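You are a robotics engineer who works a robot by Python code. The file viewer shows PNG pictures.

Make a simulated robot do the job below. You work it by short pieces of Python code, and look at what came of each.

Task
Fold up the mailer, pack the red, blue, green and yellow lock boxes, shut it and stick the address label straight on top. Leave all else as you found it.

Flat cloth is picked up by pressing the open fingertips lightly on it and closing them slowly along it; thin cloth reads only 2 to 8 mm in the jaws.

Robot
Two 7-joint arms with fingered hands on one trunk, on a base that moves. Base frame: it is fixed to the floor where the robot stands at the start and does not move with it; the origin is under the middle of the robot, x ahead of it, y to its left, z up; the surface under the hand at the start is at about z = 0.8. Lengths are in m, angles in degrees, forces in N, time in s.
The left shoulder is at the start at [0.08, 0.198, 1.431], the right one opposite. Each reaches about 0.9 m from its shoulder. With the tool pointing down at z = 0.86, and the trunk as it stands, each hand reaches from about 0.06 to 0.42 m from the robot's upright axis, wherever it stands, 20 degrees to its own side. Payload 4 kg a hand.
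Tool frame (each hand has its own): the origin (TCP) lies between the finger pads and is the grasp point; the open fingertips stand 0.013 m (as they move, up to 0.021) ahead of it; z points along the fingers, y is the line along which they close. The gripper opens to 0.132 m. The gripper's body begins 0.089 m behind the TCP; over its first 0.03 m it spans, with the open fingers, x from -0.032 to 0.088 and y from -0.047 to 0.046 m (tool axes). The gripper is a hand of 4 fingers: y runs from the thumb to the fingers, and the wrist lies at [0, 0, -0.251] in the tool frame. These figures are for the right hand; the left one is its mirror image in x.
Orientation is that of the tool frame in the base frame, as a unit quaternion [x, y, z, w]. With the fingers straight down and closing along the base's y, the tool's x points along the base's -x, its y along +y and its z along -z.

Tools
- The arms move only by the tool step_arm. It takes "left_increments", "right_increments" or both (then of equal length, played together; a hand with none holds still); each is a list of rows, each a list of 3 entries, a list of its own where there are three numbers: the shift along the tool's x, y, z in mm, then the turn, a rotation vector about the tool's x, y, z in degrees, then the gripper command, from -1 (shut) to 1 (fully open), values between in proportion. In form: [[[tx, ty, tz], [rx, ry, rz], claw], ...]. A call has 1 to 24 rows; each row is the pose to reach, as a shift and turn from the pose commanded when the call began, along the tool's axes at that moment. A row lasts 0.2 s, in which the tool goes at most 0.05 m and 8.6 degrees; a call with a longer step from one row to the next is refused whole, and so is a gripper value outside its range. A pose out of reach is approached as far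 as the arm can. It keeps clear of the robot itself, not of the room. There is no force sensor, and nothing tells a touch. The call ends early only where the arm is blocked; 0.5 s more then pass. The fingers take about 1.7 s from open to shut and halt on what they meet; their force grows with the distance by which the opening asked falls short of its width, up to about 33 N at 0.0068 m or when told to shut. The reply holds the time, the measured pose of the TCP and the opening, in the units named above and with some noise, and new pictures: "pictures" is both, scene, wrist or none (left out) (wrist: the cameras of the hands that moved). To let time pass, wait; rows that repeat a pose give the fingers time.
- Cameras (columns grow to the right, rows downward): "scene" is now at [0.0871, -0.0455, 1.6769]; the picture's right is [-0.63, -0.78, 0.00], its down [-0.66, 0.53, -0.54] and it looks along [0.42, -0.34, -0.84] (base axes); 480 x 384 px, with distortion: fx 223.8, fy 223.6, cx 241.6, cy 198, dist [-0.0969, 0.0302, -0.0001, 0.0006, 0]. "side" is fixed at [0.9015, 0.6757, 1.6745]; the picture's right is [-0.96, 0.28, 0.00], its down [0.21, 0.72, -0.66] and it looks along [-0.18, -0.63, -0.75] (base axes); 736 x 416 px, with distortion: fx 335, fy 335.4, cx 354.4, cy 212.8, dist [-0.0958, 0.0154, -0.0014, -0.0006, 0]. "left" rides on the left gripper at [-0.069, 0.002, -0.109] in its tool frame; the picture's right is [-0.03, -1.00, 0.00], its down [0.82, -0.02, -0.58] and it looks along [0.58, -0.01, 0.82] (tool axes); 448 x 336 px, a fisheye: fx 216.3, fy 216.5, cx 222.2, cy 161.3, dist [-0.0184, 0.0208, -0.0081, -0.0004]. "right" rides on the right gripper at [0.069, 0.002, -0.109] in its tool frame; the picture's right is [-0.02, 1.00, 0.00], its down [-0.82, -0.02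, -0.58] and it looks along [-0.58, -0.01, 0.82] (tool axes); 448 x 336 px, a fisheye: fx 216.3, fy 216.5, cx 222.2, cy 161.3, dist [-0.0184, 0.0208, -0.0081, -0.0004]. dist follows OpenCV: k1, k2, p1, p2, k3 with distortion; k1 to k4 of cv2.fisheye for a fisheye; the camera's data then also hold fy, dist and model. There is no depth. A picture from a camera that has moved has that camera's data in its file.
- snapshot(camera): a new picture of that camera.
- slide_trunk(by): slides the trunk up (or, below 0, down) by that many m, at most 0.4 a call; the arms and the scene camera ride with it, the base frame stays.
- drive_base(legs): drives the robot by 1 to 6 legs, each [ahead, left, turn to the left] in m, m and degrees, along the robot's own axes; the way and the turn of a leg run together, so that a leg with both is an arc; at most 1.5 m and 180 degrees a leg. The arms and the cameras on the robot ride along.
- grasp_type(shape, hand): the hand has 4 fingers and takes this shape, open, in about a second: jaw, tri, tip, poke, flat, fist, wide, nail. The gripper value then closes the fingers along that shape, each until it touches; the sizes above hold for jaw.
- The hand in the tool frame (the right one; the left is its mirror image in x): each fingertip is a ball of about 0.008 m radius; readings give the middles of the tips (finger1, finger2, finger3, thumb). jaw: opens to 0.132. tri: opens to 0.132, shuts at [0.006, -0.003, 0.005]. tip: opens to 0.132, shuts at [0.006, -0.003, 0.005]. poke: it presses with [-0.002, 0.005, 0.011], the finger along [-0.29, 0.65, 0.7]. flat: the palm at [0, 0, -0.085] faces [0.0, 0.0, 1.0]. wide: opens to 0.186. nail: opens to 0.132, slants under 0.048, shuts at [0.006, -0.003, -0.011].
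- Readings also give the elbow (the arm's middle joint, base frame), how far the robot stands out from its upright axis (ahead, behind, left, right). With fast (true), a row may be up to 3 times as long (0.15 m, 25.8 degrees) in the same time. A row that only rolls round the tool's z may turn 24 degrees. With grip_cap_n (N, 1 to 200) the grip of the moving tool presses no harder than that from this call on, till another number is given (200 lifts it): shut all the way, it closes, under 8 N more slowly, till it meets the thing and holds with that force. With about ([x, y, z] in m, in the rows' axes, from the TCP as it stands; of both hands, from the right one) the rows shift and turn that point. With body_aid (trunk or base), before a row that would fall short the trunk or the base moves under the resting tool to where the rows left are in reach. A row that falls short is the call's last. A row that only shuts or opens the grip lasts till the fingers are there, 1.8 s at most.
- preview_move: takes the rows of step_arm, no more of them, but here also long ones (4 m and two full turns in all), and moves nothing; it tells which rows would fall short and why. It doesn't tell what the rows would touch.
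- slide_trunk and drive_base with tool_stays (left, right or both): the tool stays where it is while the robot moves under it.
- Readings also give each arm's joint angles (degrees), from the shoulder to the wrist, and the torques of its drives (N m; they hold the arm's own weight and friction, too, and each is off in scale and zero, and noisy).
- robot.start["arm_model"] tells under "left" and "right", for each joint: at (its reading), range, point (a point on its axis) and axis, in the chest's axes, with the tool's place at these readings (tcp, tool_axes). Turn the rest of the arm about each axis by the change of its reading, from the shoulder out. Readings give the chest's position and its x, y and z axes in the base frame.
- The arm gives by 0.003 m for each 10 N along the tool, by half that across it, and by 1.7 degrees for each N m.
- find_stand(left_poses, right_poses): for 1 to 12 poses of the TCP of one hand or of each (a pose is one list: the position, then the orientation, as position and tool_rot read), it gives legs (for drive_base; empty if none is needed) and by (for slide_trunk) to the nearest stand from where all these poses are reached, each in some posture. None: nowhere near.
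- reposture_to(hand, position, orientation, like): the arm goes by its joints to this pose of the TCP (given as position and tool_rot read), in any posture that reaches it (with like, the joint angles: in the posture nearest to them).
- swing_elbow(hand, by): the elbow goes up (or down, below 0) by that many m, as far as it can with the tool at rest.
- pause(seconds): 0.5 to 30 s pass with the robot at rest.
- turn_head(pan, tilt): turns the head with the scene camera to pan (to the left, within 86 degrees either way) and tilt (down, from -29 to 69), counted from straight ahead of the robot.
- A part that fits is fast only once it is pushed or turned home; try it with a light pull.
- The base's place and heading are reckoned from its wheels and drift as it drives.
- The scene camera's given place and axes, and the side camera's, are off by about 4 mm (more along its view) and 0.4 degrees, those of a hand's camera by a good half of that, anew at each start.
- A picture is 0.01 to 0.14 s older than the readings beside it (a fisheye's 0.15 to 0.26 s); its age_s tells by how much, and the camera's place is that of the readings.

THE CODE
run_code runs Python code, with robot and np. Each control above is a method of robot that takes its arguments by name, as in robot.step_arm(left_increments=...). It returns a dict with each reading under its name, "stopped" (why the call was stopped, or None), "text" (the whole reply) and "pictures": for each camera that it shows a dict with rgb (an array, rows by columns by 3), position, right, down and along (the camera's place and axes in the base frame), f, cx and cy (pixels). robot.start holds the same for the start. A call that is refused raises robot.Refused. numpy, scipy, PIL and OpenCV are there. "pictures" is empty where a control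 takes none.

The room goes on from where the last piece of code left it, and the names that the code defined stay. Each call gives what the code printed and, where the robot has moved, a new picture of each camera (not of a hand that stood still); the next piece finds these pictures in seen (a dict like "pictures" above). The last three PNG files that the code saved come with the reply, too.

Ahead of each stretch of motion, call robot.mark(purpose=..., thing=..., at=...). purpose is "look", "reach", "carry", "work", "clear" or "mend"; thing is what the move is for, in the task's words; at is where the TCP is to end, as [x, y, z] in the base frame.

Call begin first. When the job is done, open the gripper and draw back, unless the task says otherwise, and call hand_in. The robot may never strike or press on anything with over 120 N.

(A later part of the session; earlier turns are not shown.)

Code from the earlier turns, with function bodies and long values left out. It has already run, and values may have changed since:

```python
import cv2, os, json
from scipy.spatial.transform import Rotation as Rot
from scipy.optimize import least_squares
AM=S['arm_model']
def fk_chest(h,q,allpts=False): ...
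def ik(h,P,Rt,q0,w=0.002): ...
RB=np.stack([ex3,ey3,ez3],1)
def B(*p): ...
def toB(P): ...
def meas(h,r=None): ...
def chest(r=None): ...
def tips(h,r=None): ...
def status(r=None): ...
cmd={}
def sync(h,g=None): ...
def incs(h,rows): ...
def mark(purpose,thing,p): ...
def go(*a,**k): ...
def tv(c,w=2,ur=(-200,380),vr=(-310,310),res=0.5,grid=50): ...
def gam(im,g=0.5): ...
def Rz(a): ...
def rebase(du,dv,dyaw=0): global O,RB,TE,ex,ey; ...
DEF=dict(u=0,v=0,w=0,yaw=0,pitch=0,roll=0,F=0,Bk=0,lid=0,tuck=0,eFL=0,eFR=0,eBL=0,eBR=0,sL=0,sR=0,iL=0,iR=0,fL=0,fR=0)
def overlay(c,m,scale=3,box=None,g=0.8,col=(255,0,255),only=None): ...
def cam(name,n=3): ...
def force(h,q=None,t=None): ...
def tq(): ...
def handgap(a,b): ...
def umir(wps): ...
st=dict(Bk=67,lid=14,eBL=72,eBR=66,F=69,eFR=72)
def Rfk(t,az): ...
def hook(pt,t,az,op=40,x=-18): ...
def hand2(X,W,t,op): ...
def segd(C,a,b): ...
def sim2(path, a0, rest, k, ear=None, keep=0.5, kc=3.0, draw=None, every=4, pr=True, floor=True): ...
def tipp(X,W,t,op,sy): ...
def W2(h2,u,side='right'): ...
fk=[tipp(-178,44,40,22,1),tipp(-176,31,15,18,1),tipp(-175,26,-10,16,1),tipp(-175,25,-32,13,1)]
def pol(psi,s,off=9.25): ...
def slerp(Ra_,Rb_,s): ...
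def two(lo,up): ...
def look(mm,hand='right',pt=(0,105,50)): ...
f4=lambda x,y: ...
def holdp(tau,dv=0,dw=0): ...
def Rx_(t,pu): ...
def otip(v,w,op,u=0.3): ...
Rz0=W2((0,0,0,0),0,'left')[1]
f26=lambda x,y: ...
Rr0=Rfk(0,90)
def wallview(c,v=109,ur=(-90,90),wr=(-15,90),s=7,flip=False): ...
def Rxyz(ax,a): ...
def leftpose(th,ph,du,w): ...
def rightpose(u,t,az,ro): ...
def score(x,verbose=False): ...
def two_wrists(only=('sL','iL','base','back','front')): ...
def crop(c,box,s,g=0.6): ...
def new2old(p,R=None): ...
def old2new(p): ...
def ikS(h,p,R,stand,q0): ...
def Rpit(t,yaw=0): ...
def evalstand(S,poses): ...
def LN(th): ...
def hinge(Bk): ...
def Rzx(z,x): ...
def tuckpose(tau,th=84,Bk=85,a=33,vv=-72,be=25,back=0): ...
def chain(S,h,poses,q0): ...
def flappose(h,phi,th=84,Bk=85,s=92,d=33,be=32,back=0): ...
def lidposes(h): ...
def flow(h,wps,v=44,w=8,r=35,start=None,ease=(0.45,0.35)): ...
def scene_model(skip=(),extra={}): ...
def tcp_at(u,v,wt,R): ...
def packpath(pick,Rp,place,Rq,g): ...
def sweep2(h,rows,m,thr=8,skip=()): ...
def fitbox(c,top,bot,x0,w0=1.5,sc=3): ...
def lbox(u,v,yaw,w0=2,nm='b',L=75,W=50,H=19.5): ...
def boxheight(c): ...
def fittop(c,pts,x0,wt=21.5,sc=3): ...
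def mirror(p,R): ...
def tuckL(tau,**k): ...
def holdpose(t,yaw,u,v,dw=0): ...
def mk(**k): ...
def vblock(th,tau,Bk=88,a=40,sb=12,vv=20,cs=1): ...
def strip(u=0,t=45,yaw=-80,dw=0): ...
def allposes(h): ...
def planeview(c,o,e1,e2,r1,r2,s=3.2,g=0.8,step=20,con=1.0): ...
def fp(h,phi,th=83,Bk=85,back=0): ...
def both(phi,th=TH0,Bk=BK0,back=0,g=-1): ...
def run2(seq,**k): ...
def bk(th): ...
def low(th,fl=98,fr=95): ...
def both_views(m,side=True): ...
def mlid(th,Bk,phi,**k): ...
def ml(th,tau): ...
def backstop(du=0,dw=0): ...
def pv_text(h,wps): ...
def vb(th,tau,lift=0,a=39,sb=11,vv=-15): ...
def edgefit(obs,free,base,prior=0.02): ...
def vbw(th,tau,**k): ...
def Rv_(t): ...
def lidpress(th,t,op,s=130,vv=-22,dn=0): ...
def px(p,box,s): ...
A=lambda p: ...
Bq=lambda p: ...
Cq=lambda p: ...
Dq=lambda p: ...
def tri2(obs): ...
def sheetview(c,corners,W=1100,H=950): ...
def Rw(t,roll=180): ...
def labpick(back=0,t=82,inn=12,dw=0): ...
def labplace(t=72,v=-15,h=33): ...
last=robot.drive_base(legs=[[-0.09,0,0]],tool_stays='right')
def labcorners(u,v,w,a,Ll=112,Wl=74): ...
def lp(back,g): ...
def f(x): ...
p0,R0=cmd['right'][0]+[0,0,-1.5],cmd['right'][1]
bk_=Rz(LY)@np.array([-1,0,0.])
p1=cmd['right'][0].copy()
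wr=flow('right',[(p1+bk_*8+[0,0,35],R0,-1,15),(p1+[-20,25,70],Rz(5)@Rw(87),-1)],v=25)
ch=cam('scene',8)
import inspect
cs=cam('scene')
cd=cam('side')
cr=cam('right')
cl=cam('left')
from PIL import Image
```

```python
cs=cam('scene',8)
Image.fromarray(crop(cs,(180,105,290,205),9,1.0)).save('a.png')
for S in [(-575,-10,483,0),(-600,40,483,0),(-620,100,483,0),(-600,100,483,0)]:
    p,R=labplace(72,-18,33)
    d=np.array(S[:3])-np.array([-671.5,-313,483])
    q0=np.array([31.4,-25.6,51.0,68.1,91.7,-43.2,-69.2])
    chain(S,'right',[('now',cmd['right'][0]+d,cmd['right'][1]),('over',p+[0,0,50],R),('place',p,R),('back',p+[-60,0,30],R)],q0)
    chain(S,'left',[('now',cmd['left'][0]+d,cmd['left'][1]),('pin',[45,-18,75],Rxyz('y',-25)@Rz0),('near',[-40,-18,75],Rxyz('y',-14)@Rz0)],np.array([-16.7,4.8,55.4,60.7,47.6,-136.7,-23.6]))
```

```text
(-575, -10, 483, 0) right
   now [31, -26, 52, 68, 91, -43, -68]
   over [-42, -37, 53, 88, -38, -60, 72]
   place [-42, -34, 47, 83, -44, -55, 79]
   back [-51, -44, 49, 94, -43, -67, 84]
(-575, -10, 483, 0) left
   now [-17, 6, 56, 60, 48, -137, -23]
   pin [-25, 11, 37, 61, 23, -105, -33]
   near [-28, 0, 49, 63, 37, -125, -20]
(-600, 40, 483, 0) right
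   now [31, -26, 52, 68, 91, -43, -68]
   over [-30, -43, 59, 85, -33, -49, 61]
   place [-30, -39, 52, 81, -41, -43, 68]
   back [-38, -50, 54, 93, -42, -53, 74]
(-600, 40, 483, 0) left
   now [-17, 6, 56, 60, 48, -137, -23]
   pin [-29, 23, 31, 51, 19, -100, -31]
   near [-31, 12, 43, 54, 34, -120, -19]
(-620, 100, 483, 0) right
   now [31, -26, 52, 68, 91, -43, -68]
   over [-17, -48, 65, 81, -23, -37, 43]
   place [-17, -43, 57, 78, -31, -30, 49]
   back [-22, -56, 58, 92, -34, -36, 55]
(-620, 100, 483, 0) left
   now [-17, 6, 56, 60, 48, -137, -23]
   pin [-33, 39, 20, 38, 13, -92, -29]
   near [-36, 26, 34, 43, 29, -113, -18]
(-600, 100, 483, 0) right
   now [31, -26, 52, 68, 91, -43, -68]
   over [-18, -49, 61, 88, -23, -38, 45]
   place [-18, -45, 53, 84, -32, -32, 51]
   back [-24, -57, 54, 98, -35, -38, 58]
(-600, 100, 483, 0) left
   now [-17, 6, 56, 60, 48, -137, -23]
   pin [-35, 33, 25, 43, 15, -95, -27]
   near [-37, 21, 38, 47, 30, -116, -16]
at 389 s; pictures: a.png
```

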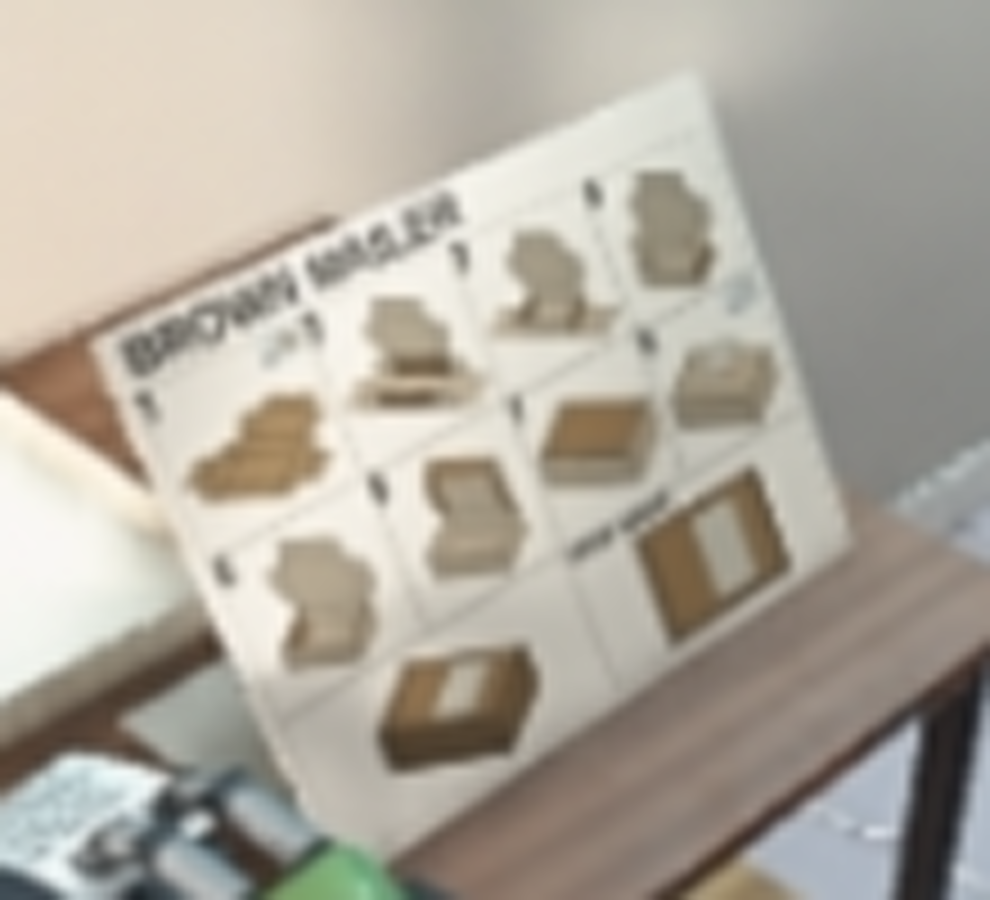

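```python
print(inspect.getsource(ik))
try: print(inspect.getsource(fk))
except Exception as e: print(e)
print(last['text'][:2500])
def scan(S,h,rows,q0,every=1):
    q=np.array(q0,float); out=[]
    for p,R,g in rows:
        qn,e1,e2=ikS(h,p,R,S,q); out.append((p.round(0).tolist(),np.round(qn).astype(int).tolist(),round(float(np.abs(qn-q).max())),round(e1*1000,1))); q=qn
    for o in out[::every]: print('  ',o)
    return q
q0=np.array([31.4,-25.6,51.0,68.1,91.7,-43.2,-69.2])
for S in [(-575,-10,483,0),(-590,60,483,0),(-600,120,483,0)]:
    d=np.array(S[:3])-np.array([-671.5,-313,483])
    p,R=labplace(78,-18,60)
    rows=flow('right',[(p,R,-1)],start=(cmd['right'][0]+d,cmd['right'][1],-1))
    print(S); scan(S,'right',rows,q0)
```

```text
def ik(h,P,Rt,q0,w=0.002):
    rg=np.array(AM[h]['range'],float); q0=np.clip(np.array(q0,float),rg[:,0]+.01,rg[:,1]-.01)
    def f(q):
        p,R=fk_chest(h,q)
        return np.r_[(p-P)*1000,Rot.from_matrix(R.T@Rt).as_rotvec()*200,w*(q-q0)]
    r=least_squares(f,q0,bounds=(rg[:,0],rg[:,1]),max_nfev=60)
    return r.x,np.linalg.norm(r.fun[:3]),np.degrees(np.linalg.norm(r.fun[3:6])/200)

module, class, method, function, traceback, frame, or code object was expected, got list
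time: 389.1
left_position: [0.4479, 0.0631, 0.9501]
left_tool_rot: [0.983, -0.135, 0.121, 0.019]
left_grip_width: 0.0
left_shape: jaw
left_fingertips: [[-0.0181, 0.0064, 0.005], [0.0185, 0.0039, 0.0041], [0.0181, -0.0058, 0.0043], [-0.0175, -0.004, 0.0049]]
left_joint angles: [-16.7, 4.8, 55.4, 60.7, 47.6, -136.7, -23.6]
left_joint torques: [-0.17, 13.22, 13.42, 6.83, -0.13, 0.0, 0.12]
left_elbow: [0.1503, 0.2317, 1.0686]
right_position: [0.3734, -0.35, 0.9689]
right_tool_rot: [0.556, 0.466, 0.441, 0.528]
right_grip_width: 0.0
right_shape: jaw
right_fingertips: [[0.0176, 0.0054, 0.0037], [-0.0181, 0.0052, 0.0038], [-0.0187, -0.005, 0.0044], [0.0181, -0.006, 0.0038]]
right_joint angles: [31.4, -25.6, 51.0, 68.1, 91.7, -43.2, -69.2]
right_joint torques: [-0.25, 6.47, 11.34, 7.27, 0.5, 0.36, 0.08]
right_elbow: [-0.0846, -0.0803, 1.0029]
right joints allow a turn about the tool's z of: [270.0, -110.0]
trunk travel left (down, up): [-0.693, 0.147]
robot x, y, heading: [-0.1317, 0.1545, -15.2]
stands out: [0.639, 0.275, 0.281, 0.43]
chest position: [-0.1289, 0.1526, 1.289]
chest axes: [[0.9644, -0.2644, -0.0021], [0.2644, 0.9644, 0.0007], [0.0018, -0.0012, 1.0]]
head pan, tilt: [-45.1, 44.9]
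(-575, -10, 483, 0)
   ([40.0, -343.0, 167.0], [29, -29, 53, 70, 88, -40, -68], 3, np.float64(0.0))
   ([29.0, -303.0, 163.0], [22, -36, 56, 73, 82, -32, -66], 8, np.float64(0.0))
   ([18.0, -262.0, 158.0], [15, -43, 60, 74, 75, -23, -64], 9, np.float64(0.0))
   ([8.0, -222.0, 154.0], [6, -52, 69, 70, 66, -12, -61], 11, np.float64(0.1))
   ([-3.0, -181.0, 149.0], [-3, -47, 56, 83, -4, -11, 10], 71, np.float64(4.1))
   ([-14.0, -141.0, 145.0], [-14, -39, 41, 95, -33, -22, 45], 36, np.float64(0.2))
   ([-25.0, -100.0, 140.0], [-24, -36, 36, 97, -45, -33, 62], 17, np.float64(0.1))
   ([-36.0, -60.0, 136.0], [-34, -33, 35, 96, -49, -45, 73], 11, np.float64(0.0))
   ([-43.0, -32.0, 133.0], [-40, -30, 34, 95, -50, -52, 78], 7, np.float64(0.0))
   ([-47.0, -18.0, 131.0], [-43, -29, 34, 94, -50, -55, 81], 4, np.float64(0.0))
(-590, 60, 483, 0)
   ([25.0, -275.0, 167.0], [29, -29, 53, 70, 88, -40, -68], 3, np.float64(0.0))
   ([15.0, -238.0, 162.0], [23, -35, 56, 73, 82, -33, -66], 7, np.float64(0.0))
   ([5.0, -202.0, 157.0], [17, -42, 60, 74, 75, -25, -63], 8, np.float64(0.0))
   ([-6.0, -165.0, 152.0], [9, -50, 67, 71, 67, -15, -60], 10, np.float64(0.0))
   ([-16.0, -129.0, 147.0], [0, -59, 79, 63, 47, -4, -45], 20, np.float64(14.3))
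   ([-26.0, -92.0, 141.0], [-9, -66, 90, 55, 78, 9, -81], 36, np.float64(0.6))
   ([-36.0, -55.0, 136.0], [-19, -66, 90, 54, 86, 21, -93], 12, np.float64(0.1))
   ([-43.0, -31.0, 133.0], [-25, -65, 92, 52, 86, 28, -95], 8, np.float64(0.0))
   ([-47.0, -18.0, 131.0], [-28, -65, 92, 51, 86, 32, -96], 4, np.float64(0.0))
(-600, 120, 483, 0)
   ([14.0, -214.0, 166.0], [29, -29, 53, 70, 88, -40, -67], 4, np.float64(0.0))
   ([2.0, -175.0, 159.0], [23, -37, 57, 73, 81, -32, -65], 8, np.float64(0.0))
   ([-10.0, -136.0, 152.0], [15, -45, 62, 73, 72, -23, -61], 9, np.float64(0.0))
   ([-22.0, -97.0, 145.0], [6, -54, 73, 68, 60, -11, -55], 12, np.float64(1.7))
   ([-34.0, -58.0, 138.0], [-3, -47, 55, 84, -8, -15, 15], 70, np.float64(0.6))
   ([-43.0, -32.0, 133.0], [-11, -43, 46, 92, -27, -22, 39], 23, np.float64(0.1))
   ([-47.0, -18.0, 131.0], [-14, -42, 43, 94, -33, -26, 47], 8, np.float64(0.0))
at 389 s; pictures: none, as the robot has not moved
```

```python
C0=np.array([-671.5,-313,483]); qL0=np.array([-16.7,4.8,55.4,60.7,47.6,-136.7,-23.6]); qR0=np.array([31.4,-25.6,51.0,68.1,91.7,-43.2,-69.2])
print([AM[h]['range'] for h in ('left','right')])
def ride(h,S):
    Q=Rz(S[3]); return (np.array(S[:3])+Q@(cmd[h][0]-C0),Q@cmd[h][1],cmd[h][2])
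def pathq(S,h,rows,q0):
    q=np.array(q0,float); Q=[];E=[]
    for p,R,g in rows:
        q,e1,e2=ikS(h,p,R,S,q); Q.append(q); E.append(e1*1000)
    return np.array(Q),max(E)
import time; t0=time.time()
for u in (-560,-510,-460):
  for v in (100,170,240):
    for yaw in (0,-12):
        S=(u,v,483,yaw)
        p,R=labplace(68,-18,30)
        rows=flow('right',[(p+[0,0,30],Rw(76),-1),(p,R,-1),(p+[-50,0,25],R,-1)],start=ride('right',S))
        Q,e=pathq(S,'right',rows,qR0)
        RL=Rxyz('y',-8)@Rz(-90)@Rz0
        QL,eL=pathq(S,'left',flow('left',[([48,-18,80],RL,-1)],start=ride('left',S),v=80,w=20),qL0)
        print(S,'R min|j6| %.0f dq %.0f j2min %.0f'%(np.abs(Q[:,5]).min(),np.abs(np.diff(Q,axis=0)).max(),Q[:,1].min()),Q[-3].round().astype(int).tolist(),'e%.0f'%e,'| L',QL[-1].round().astype(int).tolist(),'e%.0f'%eL)
print(time.time()-t0)
```

```text
[[[-107.0, 107.0], [-66.0, 124.0], [-26.0, 95.0], [2.0, 147.0], [-164.0, 164.0], [-164.0, 164.0], [-172.0, 172.0]], [[-107.0, 107.0], [-66.0, 124.0], [-26.0, 95.0], [2.0, 147.0], [-164.0, 164.0], [-164.0, 164.0], [-172.0, 172.0]]]
(-560, 100, 483, 0) R min|j6| 5 dq 71 j2min -66 [-23, -54, 53, 95, -29, -39, 53] e5 | L [-33, 44, 16, 40, 33, -114, -110] e0
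(-560, 100, 483, -12) R min|j6| 7 dq 66 j2min -61 [-33, -46, 56, 86, -27, -40, 50] e3 | L [-21, 29, 26, 52, 40, -125, -104] e0
(-560, 170, 483, 0) R min|j6| 12 dq 52 j2min -66 [-3, -66, 68, 86, -1, -23, 13] e1 | L [-38, 76, -12, 19, 22, -92, -114] e9
(-560, 170, 483, -12) R min|j6| 8 dq 59 j2min -66 [-17, -58, 71, 76, -6, -25, 20] e0 | L [-27, 43, 18, 40, 34, -116, -103] e0
(-560, 240, 483, 0) R min|j6| 26 dq 14 j2min -66 [18, -66, 70, 83, 49, -30, -37] e1 | L [-43, 76, -12, 19, 19, -84, -112] e19066
(-560, 240, 483, -12) R min|j6| 20 dq 15 j2min -66 [0, -66, 85, 66, 41, -23, -32] e0 | L [-32, 76, -12, 19, 22, -92, -108] e979
(-510, 100, 483, 0) R min|j6| 8 dq 71 j2min -66 [-29, -56, 42, 108, -36, -44, 64] e1 | L [-35, 30, 26, 51, 39, -125, -102] e0
(-510, 100, 483, -12) R min|j6| 8 dq 73 j2min -66 [-38, -50, 47, 99, -31, -44, 58] e1 | L [-24, 18, 34, 60, 45, -134, -96] e0
(-510, 170, 483, 0) R min|j6| 14 dq 56 j2min -66 [-3, -66, 50, 105, -3, -24, 16] e1 | L [-41, 45, 16, 39, 33, -114, -102] e0
(-510, 170, 483, -12) R min|j6| 12 dq 57 j2min -66 [-18, -61, 58, 93, -9, -26, 23] e1 | L [-30, 30, 27, 50, 39, -126, -95] e0
(-510, 240, 483, 0) R min|j6| 31 dq 15 j2min -66 [24, -66, 54, 101, 56, -36, -42] e0 | L [-46, 76, -12, 19, 21, -91, -106] e3871
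(-510, 240, 483, -12) R min|j6| 23 dq 18 j2min -66 [3, -66, 67, 87, 43, -29, -32] e0 | L [-35, 47, 15, 36, 31, -113, -96] e0
(-460, 100, 483, 0) R min|j6| 10 dq 67 j2min -66 [-41, -57, 29, 120, -43, -55, 79] e1 | L [-39, 19, 34, 59, 44, -133, -94] e0
(-460, 100, 483, -12) R min|j6| 11 dq 70 j2min -66 [-46, -50, 33, 113, -36, -50, 68] e4 | L [-28, 8, 40, 67, 49, -140, -88] e0
(-460, 170, 483, 0) R min|j6| 14 dq 61 j2min -66 [-5, -66, 33, 120, -9, -22, 22] e1 | L [-44, 32, 26, 48, 38, -124, -93] e0
(-460, 170, 483, -12) R min|j6| 13 dq 56 j2min -66 [-21, -61, 41, 111, -13, -28, 29] e1 | L [-34, 19, 34, 57, 43, -133, -87] e0
(-460, 240, 483, 0) R min|j6| 41 dq 11 j2min -66 [35, -66, 40, 114, 69, -45, -53] e0 | L [-49, 51, 12, 33, 30, -110, -95] e0
(-460, 240, 483, -12) R min|j6| 29 dq 19 j2min -66 [8, -66, 51, 103, 51, -33, -39] e0 | L [-39, 35, 24, 45, 36, -123, -88] e0
39.71730422973633
at 389 s; pictures: none, as the robot has not moved
```

```python
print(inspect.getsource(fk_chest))
print({k:(np.round(v,3).tolist() if not isinstance(v,(str,dict)) else v) for k,v in AM['right'].items()})
def joints(h,q):
    A=AM[h]; T=np.eye(4); pts=[]
    for i in range(7):
        P=np.array(A['point'][i]); ax=np.array(A['axis'][i]); pts.append((T@np.r_[P,1])[:3])
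        Rr=Rot.from_rotvec(ax*np.radians(q[i]-A['at'][i])).as_matrix(); M=np.eye(4); M[:3,:3]=Rr; M[:3,3]=P-Rr@P; T=T@M
    return np.array(pts)*1000
print(joints('right',qR0).round(0))
for q in ([24,-66,54,101,56,-36,-42],[-42,-34,47,83,-44,-55,79],[-30,-39,52,81,-41,-43,68],[-43,-29,34,94,-50,-55,81]):
    print(q,joints('right',q)[[3,5]].round(0).tolist())
```

```text
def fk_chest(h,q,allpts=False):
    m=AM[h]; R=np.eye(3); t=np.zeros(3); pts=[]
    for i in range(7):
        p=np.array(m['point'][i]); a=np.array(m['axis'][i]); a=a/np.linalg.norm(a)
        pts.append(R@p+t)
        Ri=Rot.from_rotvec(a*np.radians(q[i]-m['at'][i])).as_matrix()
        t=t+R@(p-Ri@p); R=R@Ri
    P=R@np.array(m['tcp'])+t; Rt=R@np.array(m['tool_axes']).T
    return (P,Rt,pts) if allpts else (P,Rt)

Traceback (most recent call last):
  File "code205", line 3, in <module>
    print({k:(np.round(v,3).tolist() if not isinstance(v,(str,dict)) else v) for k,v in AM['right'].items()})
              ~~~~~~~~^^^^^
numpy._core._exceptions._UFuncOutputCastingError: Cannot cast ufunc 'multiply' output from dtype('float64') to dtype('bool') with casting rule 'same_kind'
at 389 s; pictures: none, as the robot has not moved
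```

```python
def joints(h,q): return np.array(fk_chest(h,q,True)[2])*1000
print(np.round(AM['right']['axis'],2).tolist(),AM['right']['at'])
print(joints('right',qR0).round(0))
for q in ([24,-66,54,101,56,-36,-42],[-42,-34,47,83,-44,-55,79],[-30,-39,52,81,-41,-43,68],[-43,-29,34,94,-50,-55,81]):
    print(q,joints('right',q)[[3,5]].round(0).tolist())
def nullscan(h,p,R,S,q0,j=1,vals=range(-60,31,10)):
    cu,cv_,cw,yaw=S; Rc_=Rz(yaw); P=Rc_.T@(np.array(p,float)-[cu,cv_,cw])/1000; Rt=Rc_.T@R
    rg=np.array(AM[h]['range'],float); q=np.array(q0,float)
    for val in vals:
        def f(q):
            a,b=fk_chest(h,q); return np.r_[(a-P)*1000,Rot.from_matrix(b.T@Rt).as_rotvec()*200,(q[j]-val)]
        r=least_squares(f,np.clip(q,rg[:,0]+.1,rg[:,1]-.1),bounds=(rg[:,0],rg[:,1]),max_nfev=80); q=r.x
        print('   ',q.round().astype(int).tolist(),'elbow',joints(h,q)[3].round().astype(int).tolist(),'err %.1f'%np.linalg.norm(r.fun))
p,R=labplace(68,-18,30)
for S in [(-540,0,483,0),(-540,80,483,0)]:
    print(S); nullscan('right',p,R,S,[-30,-50,50,95,-35,-45,60])
```

```text
[[0.0, -0.0, -1.0], [-0.58, -0.82, -0.0], [-0.58, -0.82, -0.0], [-0.58, -0.82, -0.0], [0.76, -0.54, 0.35], [0.31, -0.81, -0.5], [0.0, -0.0, -1.0]] [35.37, -41.55, 55.88, 96.18, 56.35, -143.17, -69.04]
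[[  78. -196.  100.]
 [  78. -196.    0.]
 [  16. -159. -151.]
 [ 106. -213. -287.]
 [ 191. -265. -317.]
 [ 368. -373. -304.]
 [ 437. -367. -307.]]
[24, -66, 54, 101, 56, -36, -42] [[-62.0, -134.0, -240.0], [217.0, -258.0, -281.0]]
[-42, -34, 47, 83, -44, -55, 79] [[63.0, -211.0, -294.0], [291.0, -5.0, -298.0]]
[-30, -39, 52, 81, -41, -43, 68] [[50.0, -213.0, -286.0], [316.0, -59.0, -300.0]]
[-43, -29, 34, 94, -50, -55, 81] [[56.0, -218.0, -311.0], [280.0, -8.0, -298.0]]
(-540, 0, 483, 0)
    [-44, -60, 83, 61, -50, -54, 90] elbow [46, -228, -223] err 0.0
    [-44, -50, 65, 77, -43, -58, 82] elbow [42, -232, -261] err 0.0
    [-44, -40, 47, 91, -38, -61, 78] elbow [41, -233, -291] err 0.0
    [-44, -30, 29, 103, -35, -65, 74] elbow [42, -232, -314] err 0.0
    [-44, -20, 11, 114, -32, -67, 72] elbow [43, -231, -329] err 0.0
    [-44, -10, -9, 124, -32, -68, 71] elbow [44, -231, -336] err 0.0
    [-44, -1, -26, 133, -32, -67, 72] elbow [44, -230, -333] err 1.3
    [-45, -1, -26, 132, -32, -69, 72] elbow [46, -228, -334] err 11.0
    [-45, 0, -26, 132, -31, -70, 72] elbow [49, -226, -334] err 20.7
    [-45, 1, -26, 132, -31, -71, 72] elbow [52, -223, -335] err 30.3
(-540, 80, 483, 0)
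    [-28, -60, 64, 86, -39, -41, 66] elbow [-8, -243, -249] err 0.0
    [-28, -50, 47, 97, -33, -45, 61] elbow [-10, -244, -277] err 0.0
    [-28, -40, 30, 109, -29, -49, 58] elbow [-10, -244, -300] err 0.0
    [-28, -30, 13, 119, -26, -51, 55] elbow [-9, -244, -316] err 0.0
    [-28, -20, -6, 129, -24, -53, 54] elbow [-8, -243, -324] err 0.0
    [-28, -10, -26, 139, -25, -52, 55] elbow [-8, -243, -322] err 0.0
    [-29, -9, -26, 139, -24, -53, 55] elbow [-5, -242, -323] err 9.7
    [-29, -9, -26, 139, -24, -55, 55] elbow [-2, -241, -324] err 19.4
    [-29, -8, -26, 139, -24, -56, 56] elbow [1, -240, -325] err 29.1
    [-29, -8, -26, 139, -24, -57, 56] elbow [4, -239, -326] err 38.8
at 389 s; pictures: none, as the robot has not moved
```

```python
S=(-548,35,483,0)
p,R=labplace(78,-18,33); pov=np.array([-47,-18,150.]); Rov=Rw(80)
def solve(h,p,R,S,q0,j2):
    cu,cv_,cw,yaw=S; Rc_=Rz(yaw); P=Rc_.T@(np.array(p,float)-[cu,cv_,cw])/1000; Rt=Rc_.T@R
    rg=np.array(AM[h]['range'],float)
    def f(q):
        a,b=fk_chest(h,q); return np.r_[(a-P)*1000,Rot.from_matrix(b.T@Rt).as_rotvec()*200,0.3*(q[1]-j2)]
    r=least_squares(f,q0,bounds=(rg[:,0],rg[:,1]),max_nfev=80); return r.x
lh=ride('left',S)
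for nm,q0 in (('flip',[-36,-30,35,95,135,50,-100]),('noflip',[-36,-30,35,95,-45,-50,80])):
    q1=solve('right',pov,Rov,S,q0,-30); print(nm,q1.round(0))
    for s in np.linspace(0,1,9):
        a,b=fk_chest('right',qR0+(q1-qR0)*s); a=a*1000+S[:3]
        print('  ',a.round(0),'z',b[:,2].round(2),'y',b[:,1].round(2),'far end',(a+b@[0,-25,100]).round(0))
    for t in (75,68,62):
        print('   place',t,solve('right',labplace(t,-18,30)[0],Rw(t),S,q1,-30).round(0))
print(lh[0])
```

```text
flip [ -39.  -30.   19.  112.  104.   52. -132.]
   [  70. -315.  167.] z [ 0.99  0.09 -0.05] y [0.05 0.01 1.  ] far end [ 168. -306.  137.]
   [  82. -268.  186.] z [1.   0.08 0.03] y [-0.04  0.02  1.  ] far end [ 183. -261.  165.]
   [  85. -222.  200.] z [0.99 0.05 0.09] y [-0.1   0.02  1.  ] far end [ 187. -218.  185.]
   [  79. -180.  208.] z [0.99 0.03 0.12] y [-0.13  0.01  0.99] far end [ 181. -178.  196.]
   [  65. -141.  210.] z [0.99 0.   0.12] y [-0.12  0.    0.99] far end [ 168. -141.  197.]
   [  46. -106.  204.] z [ 1.   -0.02  0.09] y [-0.09 -0.01  1.  ] far end [ 147. -108.  188.]
   [ 20. -74. 191.] z [ 1.   -0.03  0.03] y [-0.03 -0.02  1.  ] far end [121. -76. 169.]
   [-10. -44. 173.] z [ 1.   -0.02 -0.06] y [ 0.06 -0.02  1.  ] far end [ 88. -46. 142.]
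   [-47. -18. 150.] z [ 0.98  0.   -0.17] y [0.17 0.   0.98] far end [ 47. -18. 108.]
   place 75 [ -39.  -30.   20.  107.  106.   51. -130.]
   place 68 [ -37.  -30.   23.  109.  118.   58. -145.]
   place 62 [ -35.  -30.   27.  109.  124.   66. -156.]
noflip [-39. -30.  19. 113. -49. -52.  75.]
   [  70. -315.  167.] z [ 0.99  0.09 -0.05] y [0.05 0.01 1.  ] far end [ 168. -306.  137.]
   [  72. -237.  122.] z [ 0.96  0.2  -0.22] y [0.22 0.   0.97] far end [ 162. -218.   76.]
   [  61. -176.   84.] z [ 0.9   0.24 -0.37] y [0.37 0.03 0.93] far end [ 142. -153.   24.]
   [  43. -132.   57.] z [ 0.85  0.22 -0.48] y [0.48 0.06 0.88] far end [ 116. -111.  -13.]
   [  24. -101.   43.] z [ 0.83  0.16 -0.54] y [0.53 0.08 0.84] far end [ 93. -87. -32.]
   [  6. -80.  45.] z [ 0.84  0.09 -0.54] y [0.53 0.09 0.84] far end [ 76. -73. -30.]
   [-10. -62.  65.] z [ 0.88  0.02 -0.47] y [0.47 0.08 0.88] far end [ 67. -62.  -5.]
   [-26. -42. 100.] z [ 0.94 -0.01 -0.35] y [0.35 0.05 0.94] far end [ 59. -44.  42.]
   [-47. -18. 150.] z [ 0.98  0.   -0.17] y [0.17 0.   0.98] far end [ 47. -18. 108.]
   place 75 [-39. -30.  20. 107. -47. -51.  77.]
   place 68 [-37. -30.  23. 109. -31. -58.  66.]
   place 62 [-35. -30.  27. 109. -20. -66.  60.]
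[ 33.4483  99.4034 151.3   ]
at 389 s; pictures: none, as the robot has not moved
```

```python
mark('carry','address label',pov)
last=robot.turn_head(pan=-4,tilt=52)
print(last['stopped'],last['robot x, y, heading'] if 'robot x, y, heading' in last else None)
last=robot.drive_base(legs=[[0.1235,0.348,0]])
print(last['stopped']); sync('left'); sync('right'); status()
cp,cR=chest(); print(toB(cp).round(1), np.degrees(np.arctan2(*(RB.T@cR.T[:,0] if False else RB.T@cR[:,0])[[1,0]])))
print(cmd)
```

```text
None [-0.1317, 0.1545, -15.2]
None
t 393.1 stopped None chest z 1.2887
left p [ 30.6  97.9 151.7] z [ 0.245 -0.002 -0.97 ] y [-0.006 -1.     0.   ] w 0.0 jaw q [-16.7, 4.7, 55.5, 60.8, 47.7, -136.7, -23.6] tq [0.54, 14.18, 12.99, 6.18, -0.22, 0.07, 0.07]
right p [  71.  -318.2  169.2] z [ 0.995  0.089 -0.051] y [0.051 0.004 0.999] w 0.0 jaw q [31.5, -25.5, 51.0, 68.1, 91.7, -43.2, -69.2] tq [-0.94, 7.15, 11.05, 7.05, 0.65, 0.31, 0.04]
[-547.4   34.8  488.7] -0.018839857861522112
{'left': [array([ 30.5881,  97.9184, 151.7   ]), array([[ 0.9696, -0.006 ,  0.2445],
       [-0.0057, -1.    , -0.0019],
       [ 0.2445,  0.0005, -0.9696]]), np.float64(-1.0)], 'right': [array([  71.0131, -318.1614,  169.2   ]), array([[-0.0896,  0.0511,  0.9947],
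       [ 0.996 ,  0.0041,  0.0895],
       [ 0.0005,  0.9987, -0.0512]]), np.float64(-1.0)]}
at 393 s; pictures: scene, right, left, side
```

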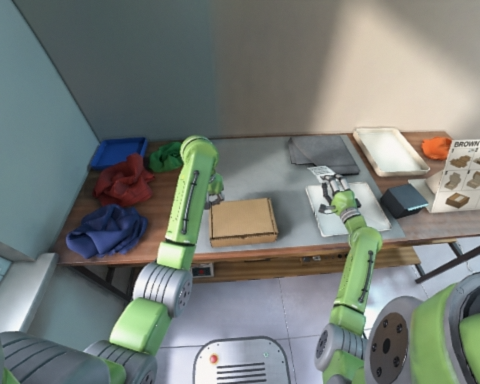

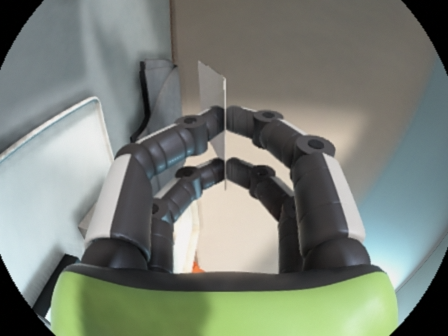

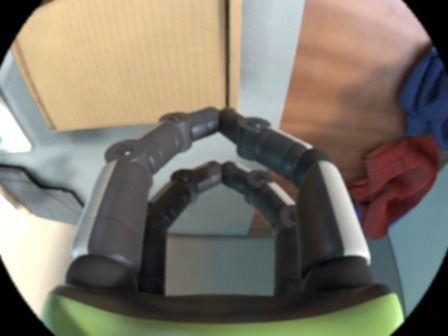

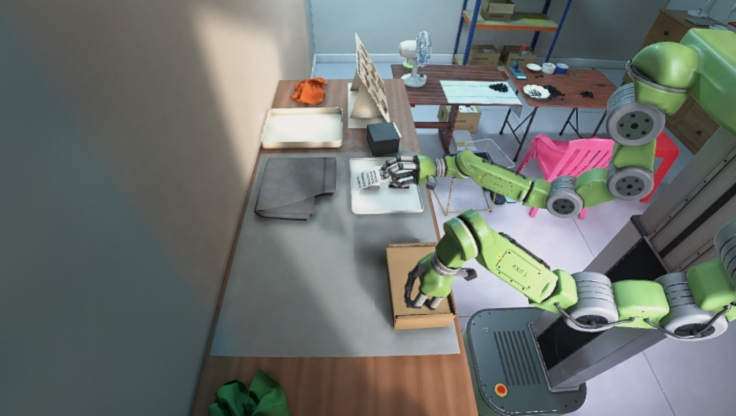

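```python
cs=cam('scene',8); cl=cam('left',4); cd=cam('side',4)
m=ml(0,90)
on=['lid','front','sL','sR']
Image.fromarray(overlay(cs,m,10,(195,185,295,260),0.9,only=on)).save('a.png')
Image.fromarray(np.hstack([tv(cs,69,(-130,130),(-160,160),0.5,50),tv(cl,69,(-130,130),(-160,160),0.5,50)])).save('b.png')
Image.fromarray(overlay(cl,m,3,None,0.9,only=on)).save('c.png')
print({k:m[k].round(0).tolist() for k in on})
```

```text
{'lid': [[80.0, -104.0, 70.0], [-65.0, -104.0, 70.0], [-65.0, 104.0, 70.0], [80.0, 104.0, 70.0]], 'front': [[-74.0, 114.0, 2.0], [-77.0, 114.0, 68.0], [-77.0, -113.0, 68.0], [-75.0, -113.0, 2.0]], 'sL': [[74.0, 115.0, 2.0], [74.0, 116.0, 70.0], [-74.0, 116.0, 70.0], [-74.0, 116.0, 2.0]], 'sR': [[-74.0, -116.0, 2.0], [-74.0, -116.0, 70.0], [74.0, -116.0, 70.0], [74.0, -115.0, 2.0]]}
at 393 s; pictures: a.png, b.png, c.png
```

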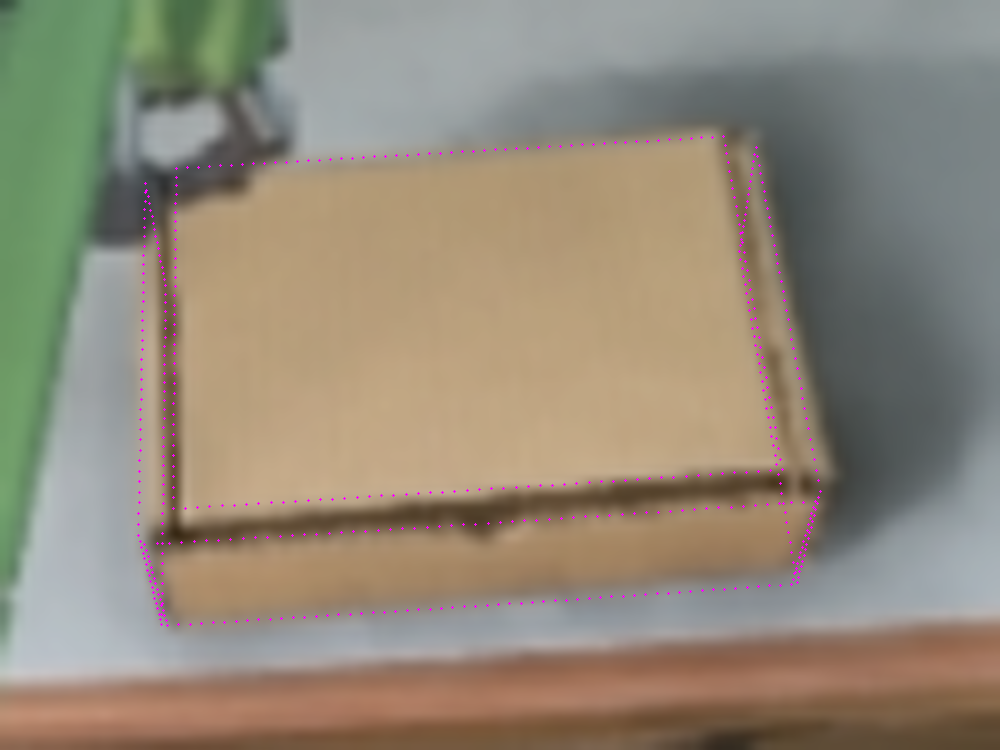

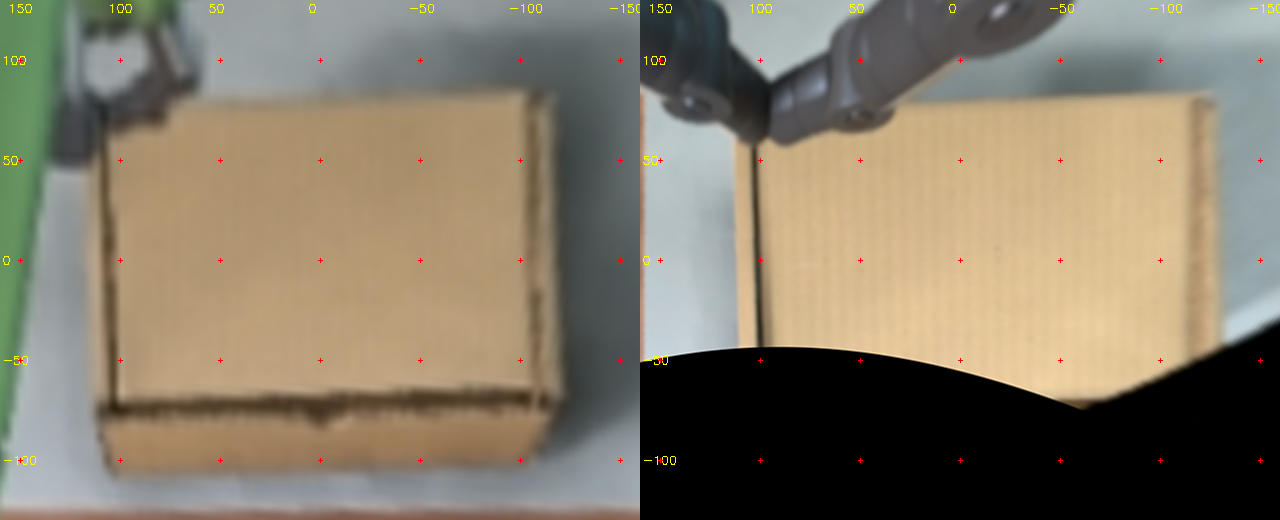

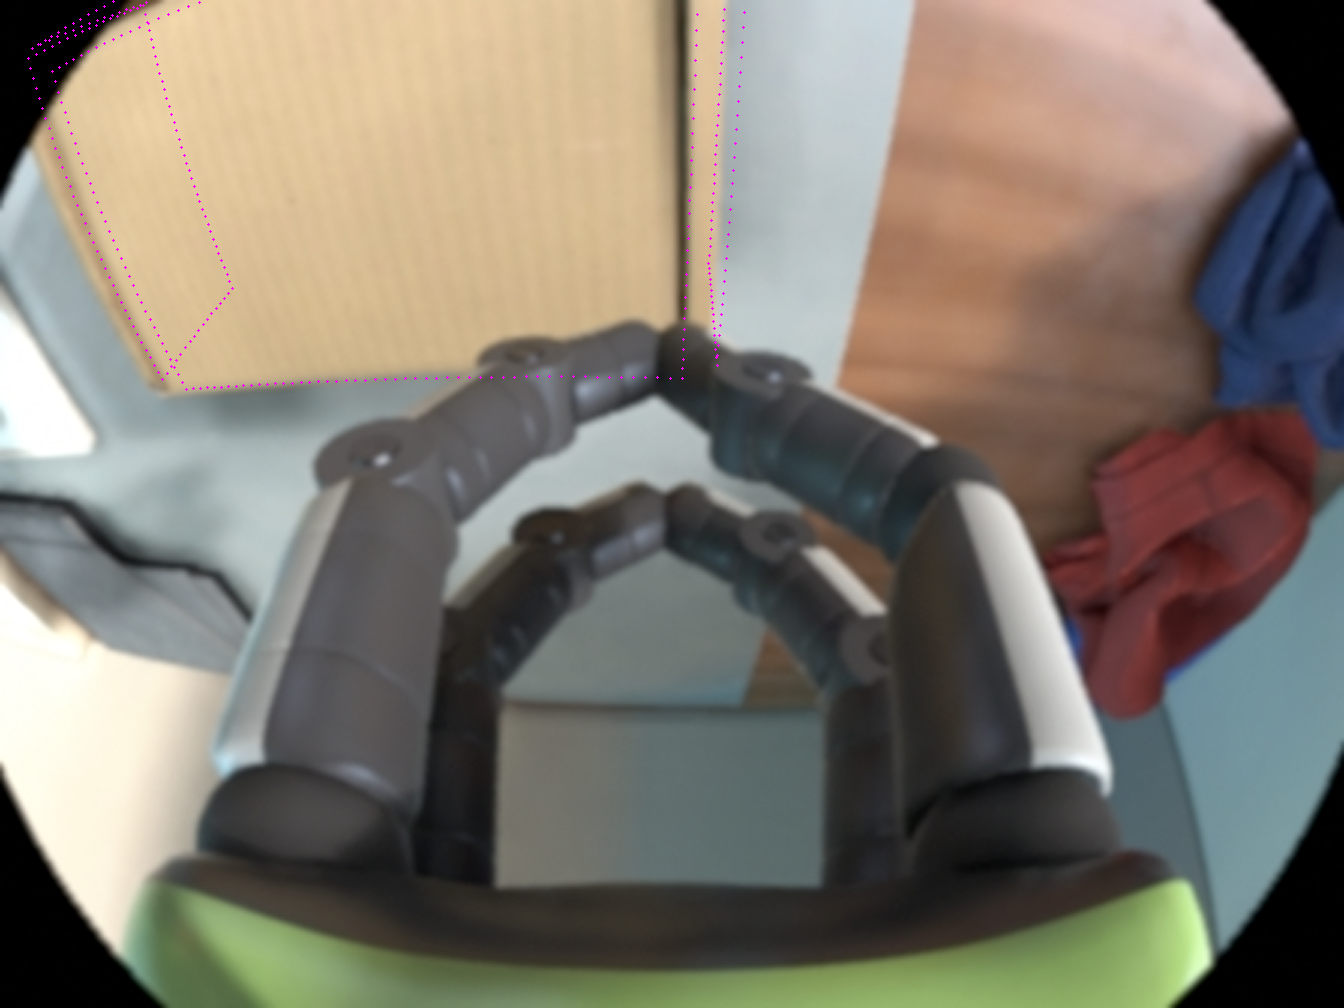

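```python
rebase(0,-1.5,1.8)
cp,cR=chest(); S=(toB(cp)[0],toB(cp)[1],483,-1.8); print(S)
pov=np.array([-47,-20,140.]); Rov=Rw(79)
q1=solve('right',pov,Rov,S,[-36,-30,35,95,135,50,-100],-27); print(q1.round(0))
qn=np.array(last['right_joint angles']); Q=Rz(S[3])
for s in np.linspace(0,1,7):
    a,b=fk_chest('right',qn+(q1-qn)*s); a=Q@a*1000+S[:3]; b=Q@b
    print('  ',a.round(0),'far end',(a+b@[0,-25,100]).round(0),handgap((cmd['left'][0],cmd['left'][1],0),(a,b,0)))
mark('carry','address label',pov)
quat=Rot.from_matrix(RB@Rov).as_quat()
last=robot.reposture_to(hand='right',position=B(pov).tolist(),orientation=quat.tolist(),like=q1.round(1).tolist())
print(last['stopped']); sync('right'); status(); print(cmd['right'])
```

```text
(np.float64(-546.0226024667107), np.float64(53.43332649346253), 483, -1.8)
[ -37.  -27.   11.  117.  109.   48. -135.]
   [  60. -317.  168.] far end [ 159. -312.  138.] (290, 'f-1+1_2', 'cam')
   [  76. -256.  191.] far end [ 177. -253.  172.] (224, 'f-1+1_2', 'cam')
   [  74. -199.  204.] far end [ 176. -198.  192.] (165, 'f-1+1_2', 'cam')
   [  59. -147.  205.] far end [ 161. -150.  193.] (116, 'f-1+1_2', 'cam')
   [  33. -101.  193.] far end [ 135. -105.  176.] (87, 'f-1+1_2', 'cam')
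   [ -2. -58. 171.] far end [ 97. -62. 142.] (80, 'cam', 'cam')
   [-47. -20. 140.] far end [ 46. -20.  96.] (68, 'f-1+1_2', 'f+1+1_0')
Traceback (most recent call last):
  File "code210", line 12, in <module>
    last=robot.reposture_to(hand='right',position=B(pov).tolist(),orientation=quat.tolist(),like=q1.round(1).tolist())
Refused: it found no way there; nothing moved
at 393 s; pictures: scene, side
```

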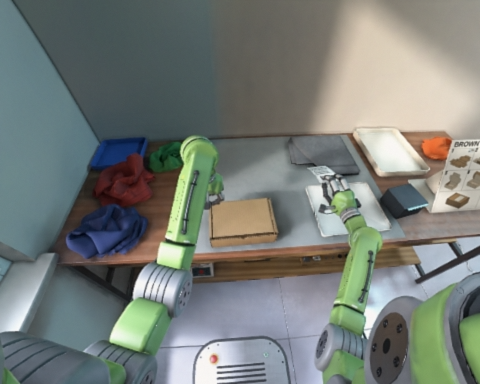

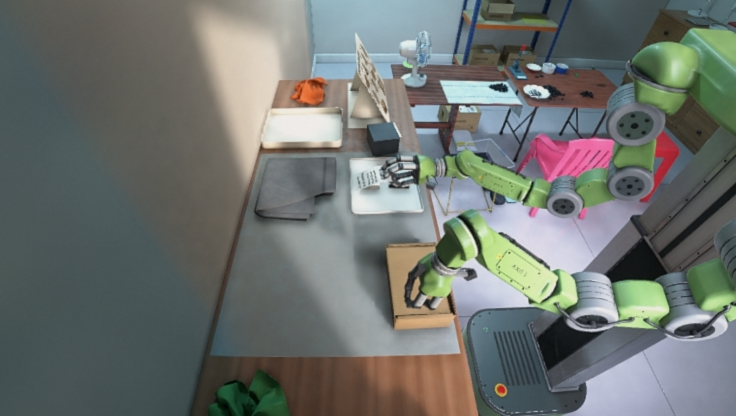

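```python
rowsA=[]
for s in np.linspace(0,1,13)[1:]:
    a,b=fk_chest('right',qn+(q1-qn)*s); rowsA.append((Q@a*1000+S[:3],Q@b,-1))
print('A',pv_text('right',rowsA))
rowsB=flow('right',[(pov,Rov,-1)],v=36)
print('B',pv_text('right',rowsB)); scan(S,'right',rowsB,qn)
print('A scan'); scan(S,'right',rowsA,qn)
r=robot.preview_move(right_increments=incs('right',rowsB)); print({k:v for k,v in r.items() if k!='pictures'})
```

```text
A every row is in reach
B every row is in reach
   ([56.0, -305.0, 168.0], [30, -28, 53, 70, 89, -41, -68], 3, np.float64(0.0))
   ([44.0, -273.0, 165.0], [26, -35, 55, 74, 85, -36, -67], 6, np.float64(0.0))
   ([33.0, -241.0, 162.0], [21, -41, 57, 77, 80, -30, -65], 6, np.float64(0.0))
   ([22.0, -210.0, 159.0], [15, -47, 60, 78, 75, -23, -64], 7, np.float64(0.0))
   ([10.0, -178.0, 155.0], [8, -54, 66, 77, 68, -15, -61], 8, np.float64(0.0))
   ([-1.0, -147.0, 152.0], [0, -63, 76, 71, 61, -4, -59], 10, np.float64(1.0))
   ([-13.0, -115.0, 149.0], [-9, -66, 78, 72, 105, 7, -108], 49, np.float64(0.8))
   ([-24.0, -84.0, 146.0], [-18, -65, 74, 75, 100, 18, -107], 11, np.float64(0.0))
   ([-35.0, -52.0, 143.0], [-27, -64, 73, 76, 96, 30, -107], 11, np.float64(0.0))
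   ([-43.0, -31.0, 141.0], [-34, -63, 73, 75, 93, 37, -108], 7, np.float64(0.0))
   ([-47.0, -20.0, 140.0], [-37, -62, 73, 75, 92, 41, -109], 4, np.float64(0.0))
A scan
   ([70.0, -286.0, 180.0], [26, -26, 49, 71, 94, -36, -75], 8, np.float64(0.0))
   ([76.0, -256.0, 191.0], [20, -27, 46, 75, 96, -28, -81], 8, np.float64(0.0))
   ([76.0, -227.0, 199.0], [14, -27, 43, 79, 98, -20, -87], 8, np.float64(0.0))
   ([74.0, -199.0, 204.0], [9, -27, 39, 84, 99, -13, -92], 8, np.float64(0.0))
   ([68.0, -172.0, 206.0], [3, -26, 34, 89, 98, -5, -96], 8, np.float64(0.0))
   ([59.0, -147.0, 205.0], [-3, -27, 32, 92, 96, 2, -97], 8, np.float64(0.0))
   ([47.0, -124.0, 201.0], [-8, -29, 33, 93, 95, 10, -100], 7, np.float64(0.0))
   ([33.0, -101.0, 193.0], [-14, -33, 36, 93, 95, 17, -104], 7, np.float64(0.0))
   ([17.0, -79.0, 183.0], [-20, -36, 39, 93, 97, 24, -109], 7, np.float64(0.0))
   ([-2.0, -58.0, 171.0], [-25, -40, 41, 94, 98, 31, -114], 7, np.float64(0.0))
   ([-23.0, -39.0, 156.0], [-31, -43, 44, 94, 101, 38, -119], 7, np.float64(0.0))
   ([-47.0, -20.0, 140.0], [-37, -47, 46, 95, 103, 44, -124], 7, np.float64(0.0))
{'stopped': None, 'text': 'every row is in reach\nright fingertips at the last pose, as now bent (base frame): [[0.558, 0.287, 0.946], [0.549, 0.252, 0.945], [0.547, 0.253, 0.935], [0.556, 0.288, 0.935]]', 'every row is in reach': '', 'right fingertips at the last pose, as now bent (base frame)': [[0.558, 0.287, 0.946], [0.549, 0.252, 0.945], [0.547, 0.253, 0.935], [0.556, 0.288, 0.935]]}
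at 393 s; pictures: scene, side
```

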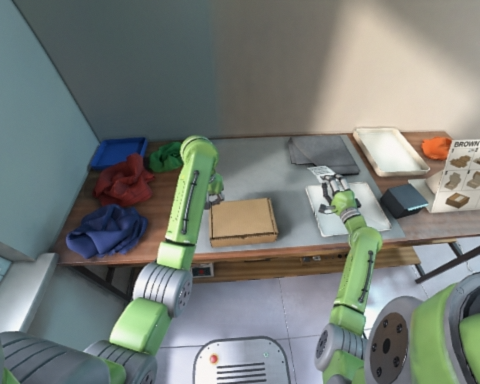

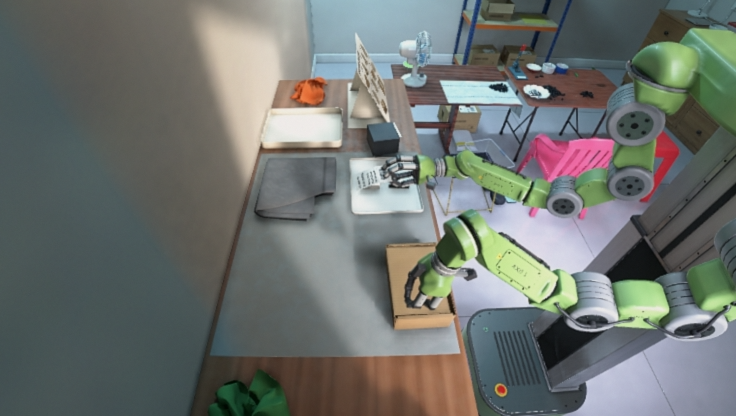

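```python
sp=np.array([.45,.85,1,1,1,1,1,1,1,.9,.7,.35]); ss=np.cumsum(sp)/sp.sum()
a0,b0=fk_chest('right',qn); a0=Q@a0*1000+S[:3]; b0=Q@b0; off=cmd['right'][0]-a0
rowsA=[]
for s in ss:
    a,b=fk_chest('right',qn+(q1-qn)*s); rowsA.append((Q@a*1000+S[:3]+off*(1-s),Q@b,-1))
print(off,[round(np.linalg.norm(b[0]-a[0])) for a,b in zip([cmd['right']]+rowsA[:-1],rowsA)])
print(pv_text('right',rowsA))
mark('carry','address label',pov)
go(right=rowsA,v=50,w=8.5)
status()
```

```text
[ 0.6075 -1.5084  1.6754] [19, 34, 36, 34, 32, 31, 32, 33, 35, 34, 28, 14]
every row is in reach
right cmd [-47. -20. 140.] err [ 1.2  3.4 -0.8] [-0.3  0.1  0.1] w 0.0 q [-37.3, -43.2, 40.7, 98.0, 103.3, 45.2, -125.3]
t 395.9 stopped None chest z 1.2878
left p [ 36.2 101.8 150.5] z [ 0.243 -0.014 -0.97 ] y [-0.036 -0.999  0.005] w 0.0 jaw q [-16.6, 4.9, 55.5, 60.5, 47.8, -136.8, -23.6] tq [-0.21, 13.43, 13.28, 6.67, -0.11, 0.01, 0.08]
right p [-45.8 -16.6 139.2] z [ 0.981  0.    -0.193] y [0.193 0.006 0.981] w 0.0 jaw q [-37.3, -43.2, 40.7, 98.0, 103.3, 45.2, -125.3] tq [0.0, 1.58, 8.78, 7.08, -0.68, -0.63, 0.03]
at 396 s; pictures: scene, right, side
```

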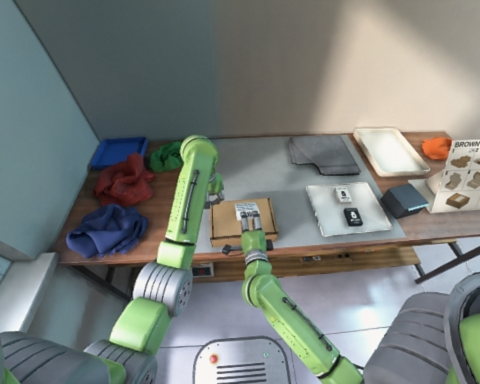

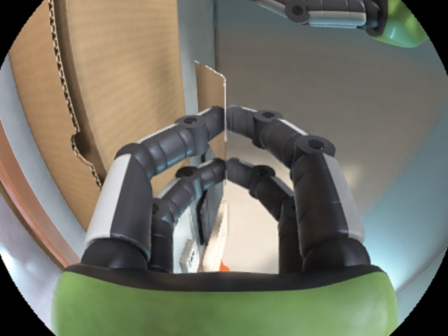

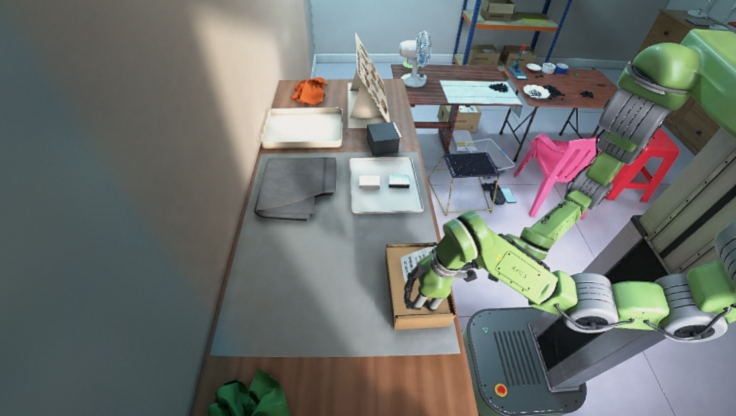

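```python
cs=cam('scene',8); cl=cam('left',4); cd=cam('side',4); cr=cam('right',4)
cp,cR=chest(); print(toB(cp).round(1),np.degrees(np.arctan2(*(RB.T@cR[:,0])[[1,0]])),last['robot x, y, heading'])
m=ml(0,90)
p,R=meas('right'); p=toB(p); R=RB.T@R; print(p,R.round(3))
def labmodel(p,R,d1=18,d2=8,xo=2):
    pts=[np.array([0,-8.])]; 
    for a in (0,d1,d1+d2): pts.append(pts[-1]+37.3*np.array([-np.sin(np.radians(a)),np.cos(np.radians(a))]))
    L=[p+R@[xo+37,y,z] for y,z in pts]+[p+R@[xo-37,y,z] for y,z in pts[::-1]]
    return np.array(L)
m['label']=labmodel(p,R); print(m['label'].round(0))
on=['lid','front','sL','sR','label']
Image.fromarray(np.hstack([overlay(cs,m,9,(200,185,290,260),0.9,only=on),overlay(cd,m,6,(370,225,470,337),0.9,only=on)[:675] if False else cv2.resize(overlay(cd,m,6,(370,225,470,337),0.9,only=on),(603,675))])).save('a.png')
Image.fromarray(overlay(cr,m,4,(0,0,330,250),0.8,only=on)).save('b.png')
Image.fromarray(overlay(cl,m,4,(0,0,330,200),0.9,only=on)).save('c.png')
```

```text
[-545.1   56.1  487.8] -1.8133972564351877 [0.0809, 0.4592, -15.4]
[-45.8447 -16.6386 139.2   ] [[-0.002  0.193  0.981]
 [ 1.     0.006  0.   ]
 [-0.006  0.981 -0.193]]
[[-54.  22. 141.]
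 [-17.  22. 133.]
 [ 15.  22. 115.]
 [ 45.  22.  93.]
 [ 45. -52.  93.]
 [ 16. -52. 116.]
 [-17. -52. 134.]
 [-54. -52. 141.]]
at 396 s; pictures: a.png, b.png, c.png
```

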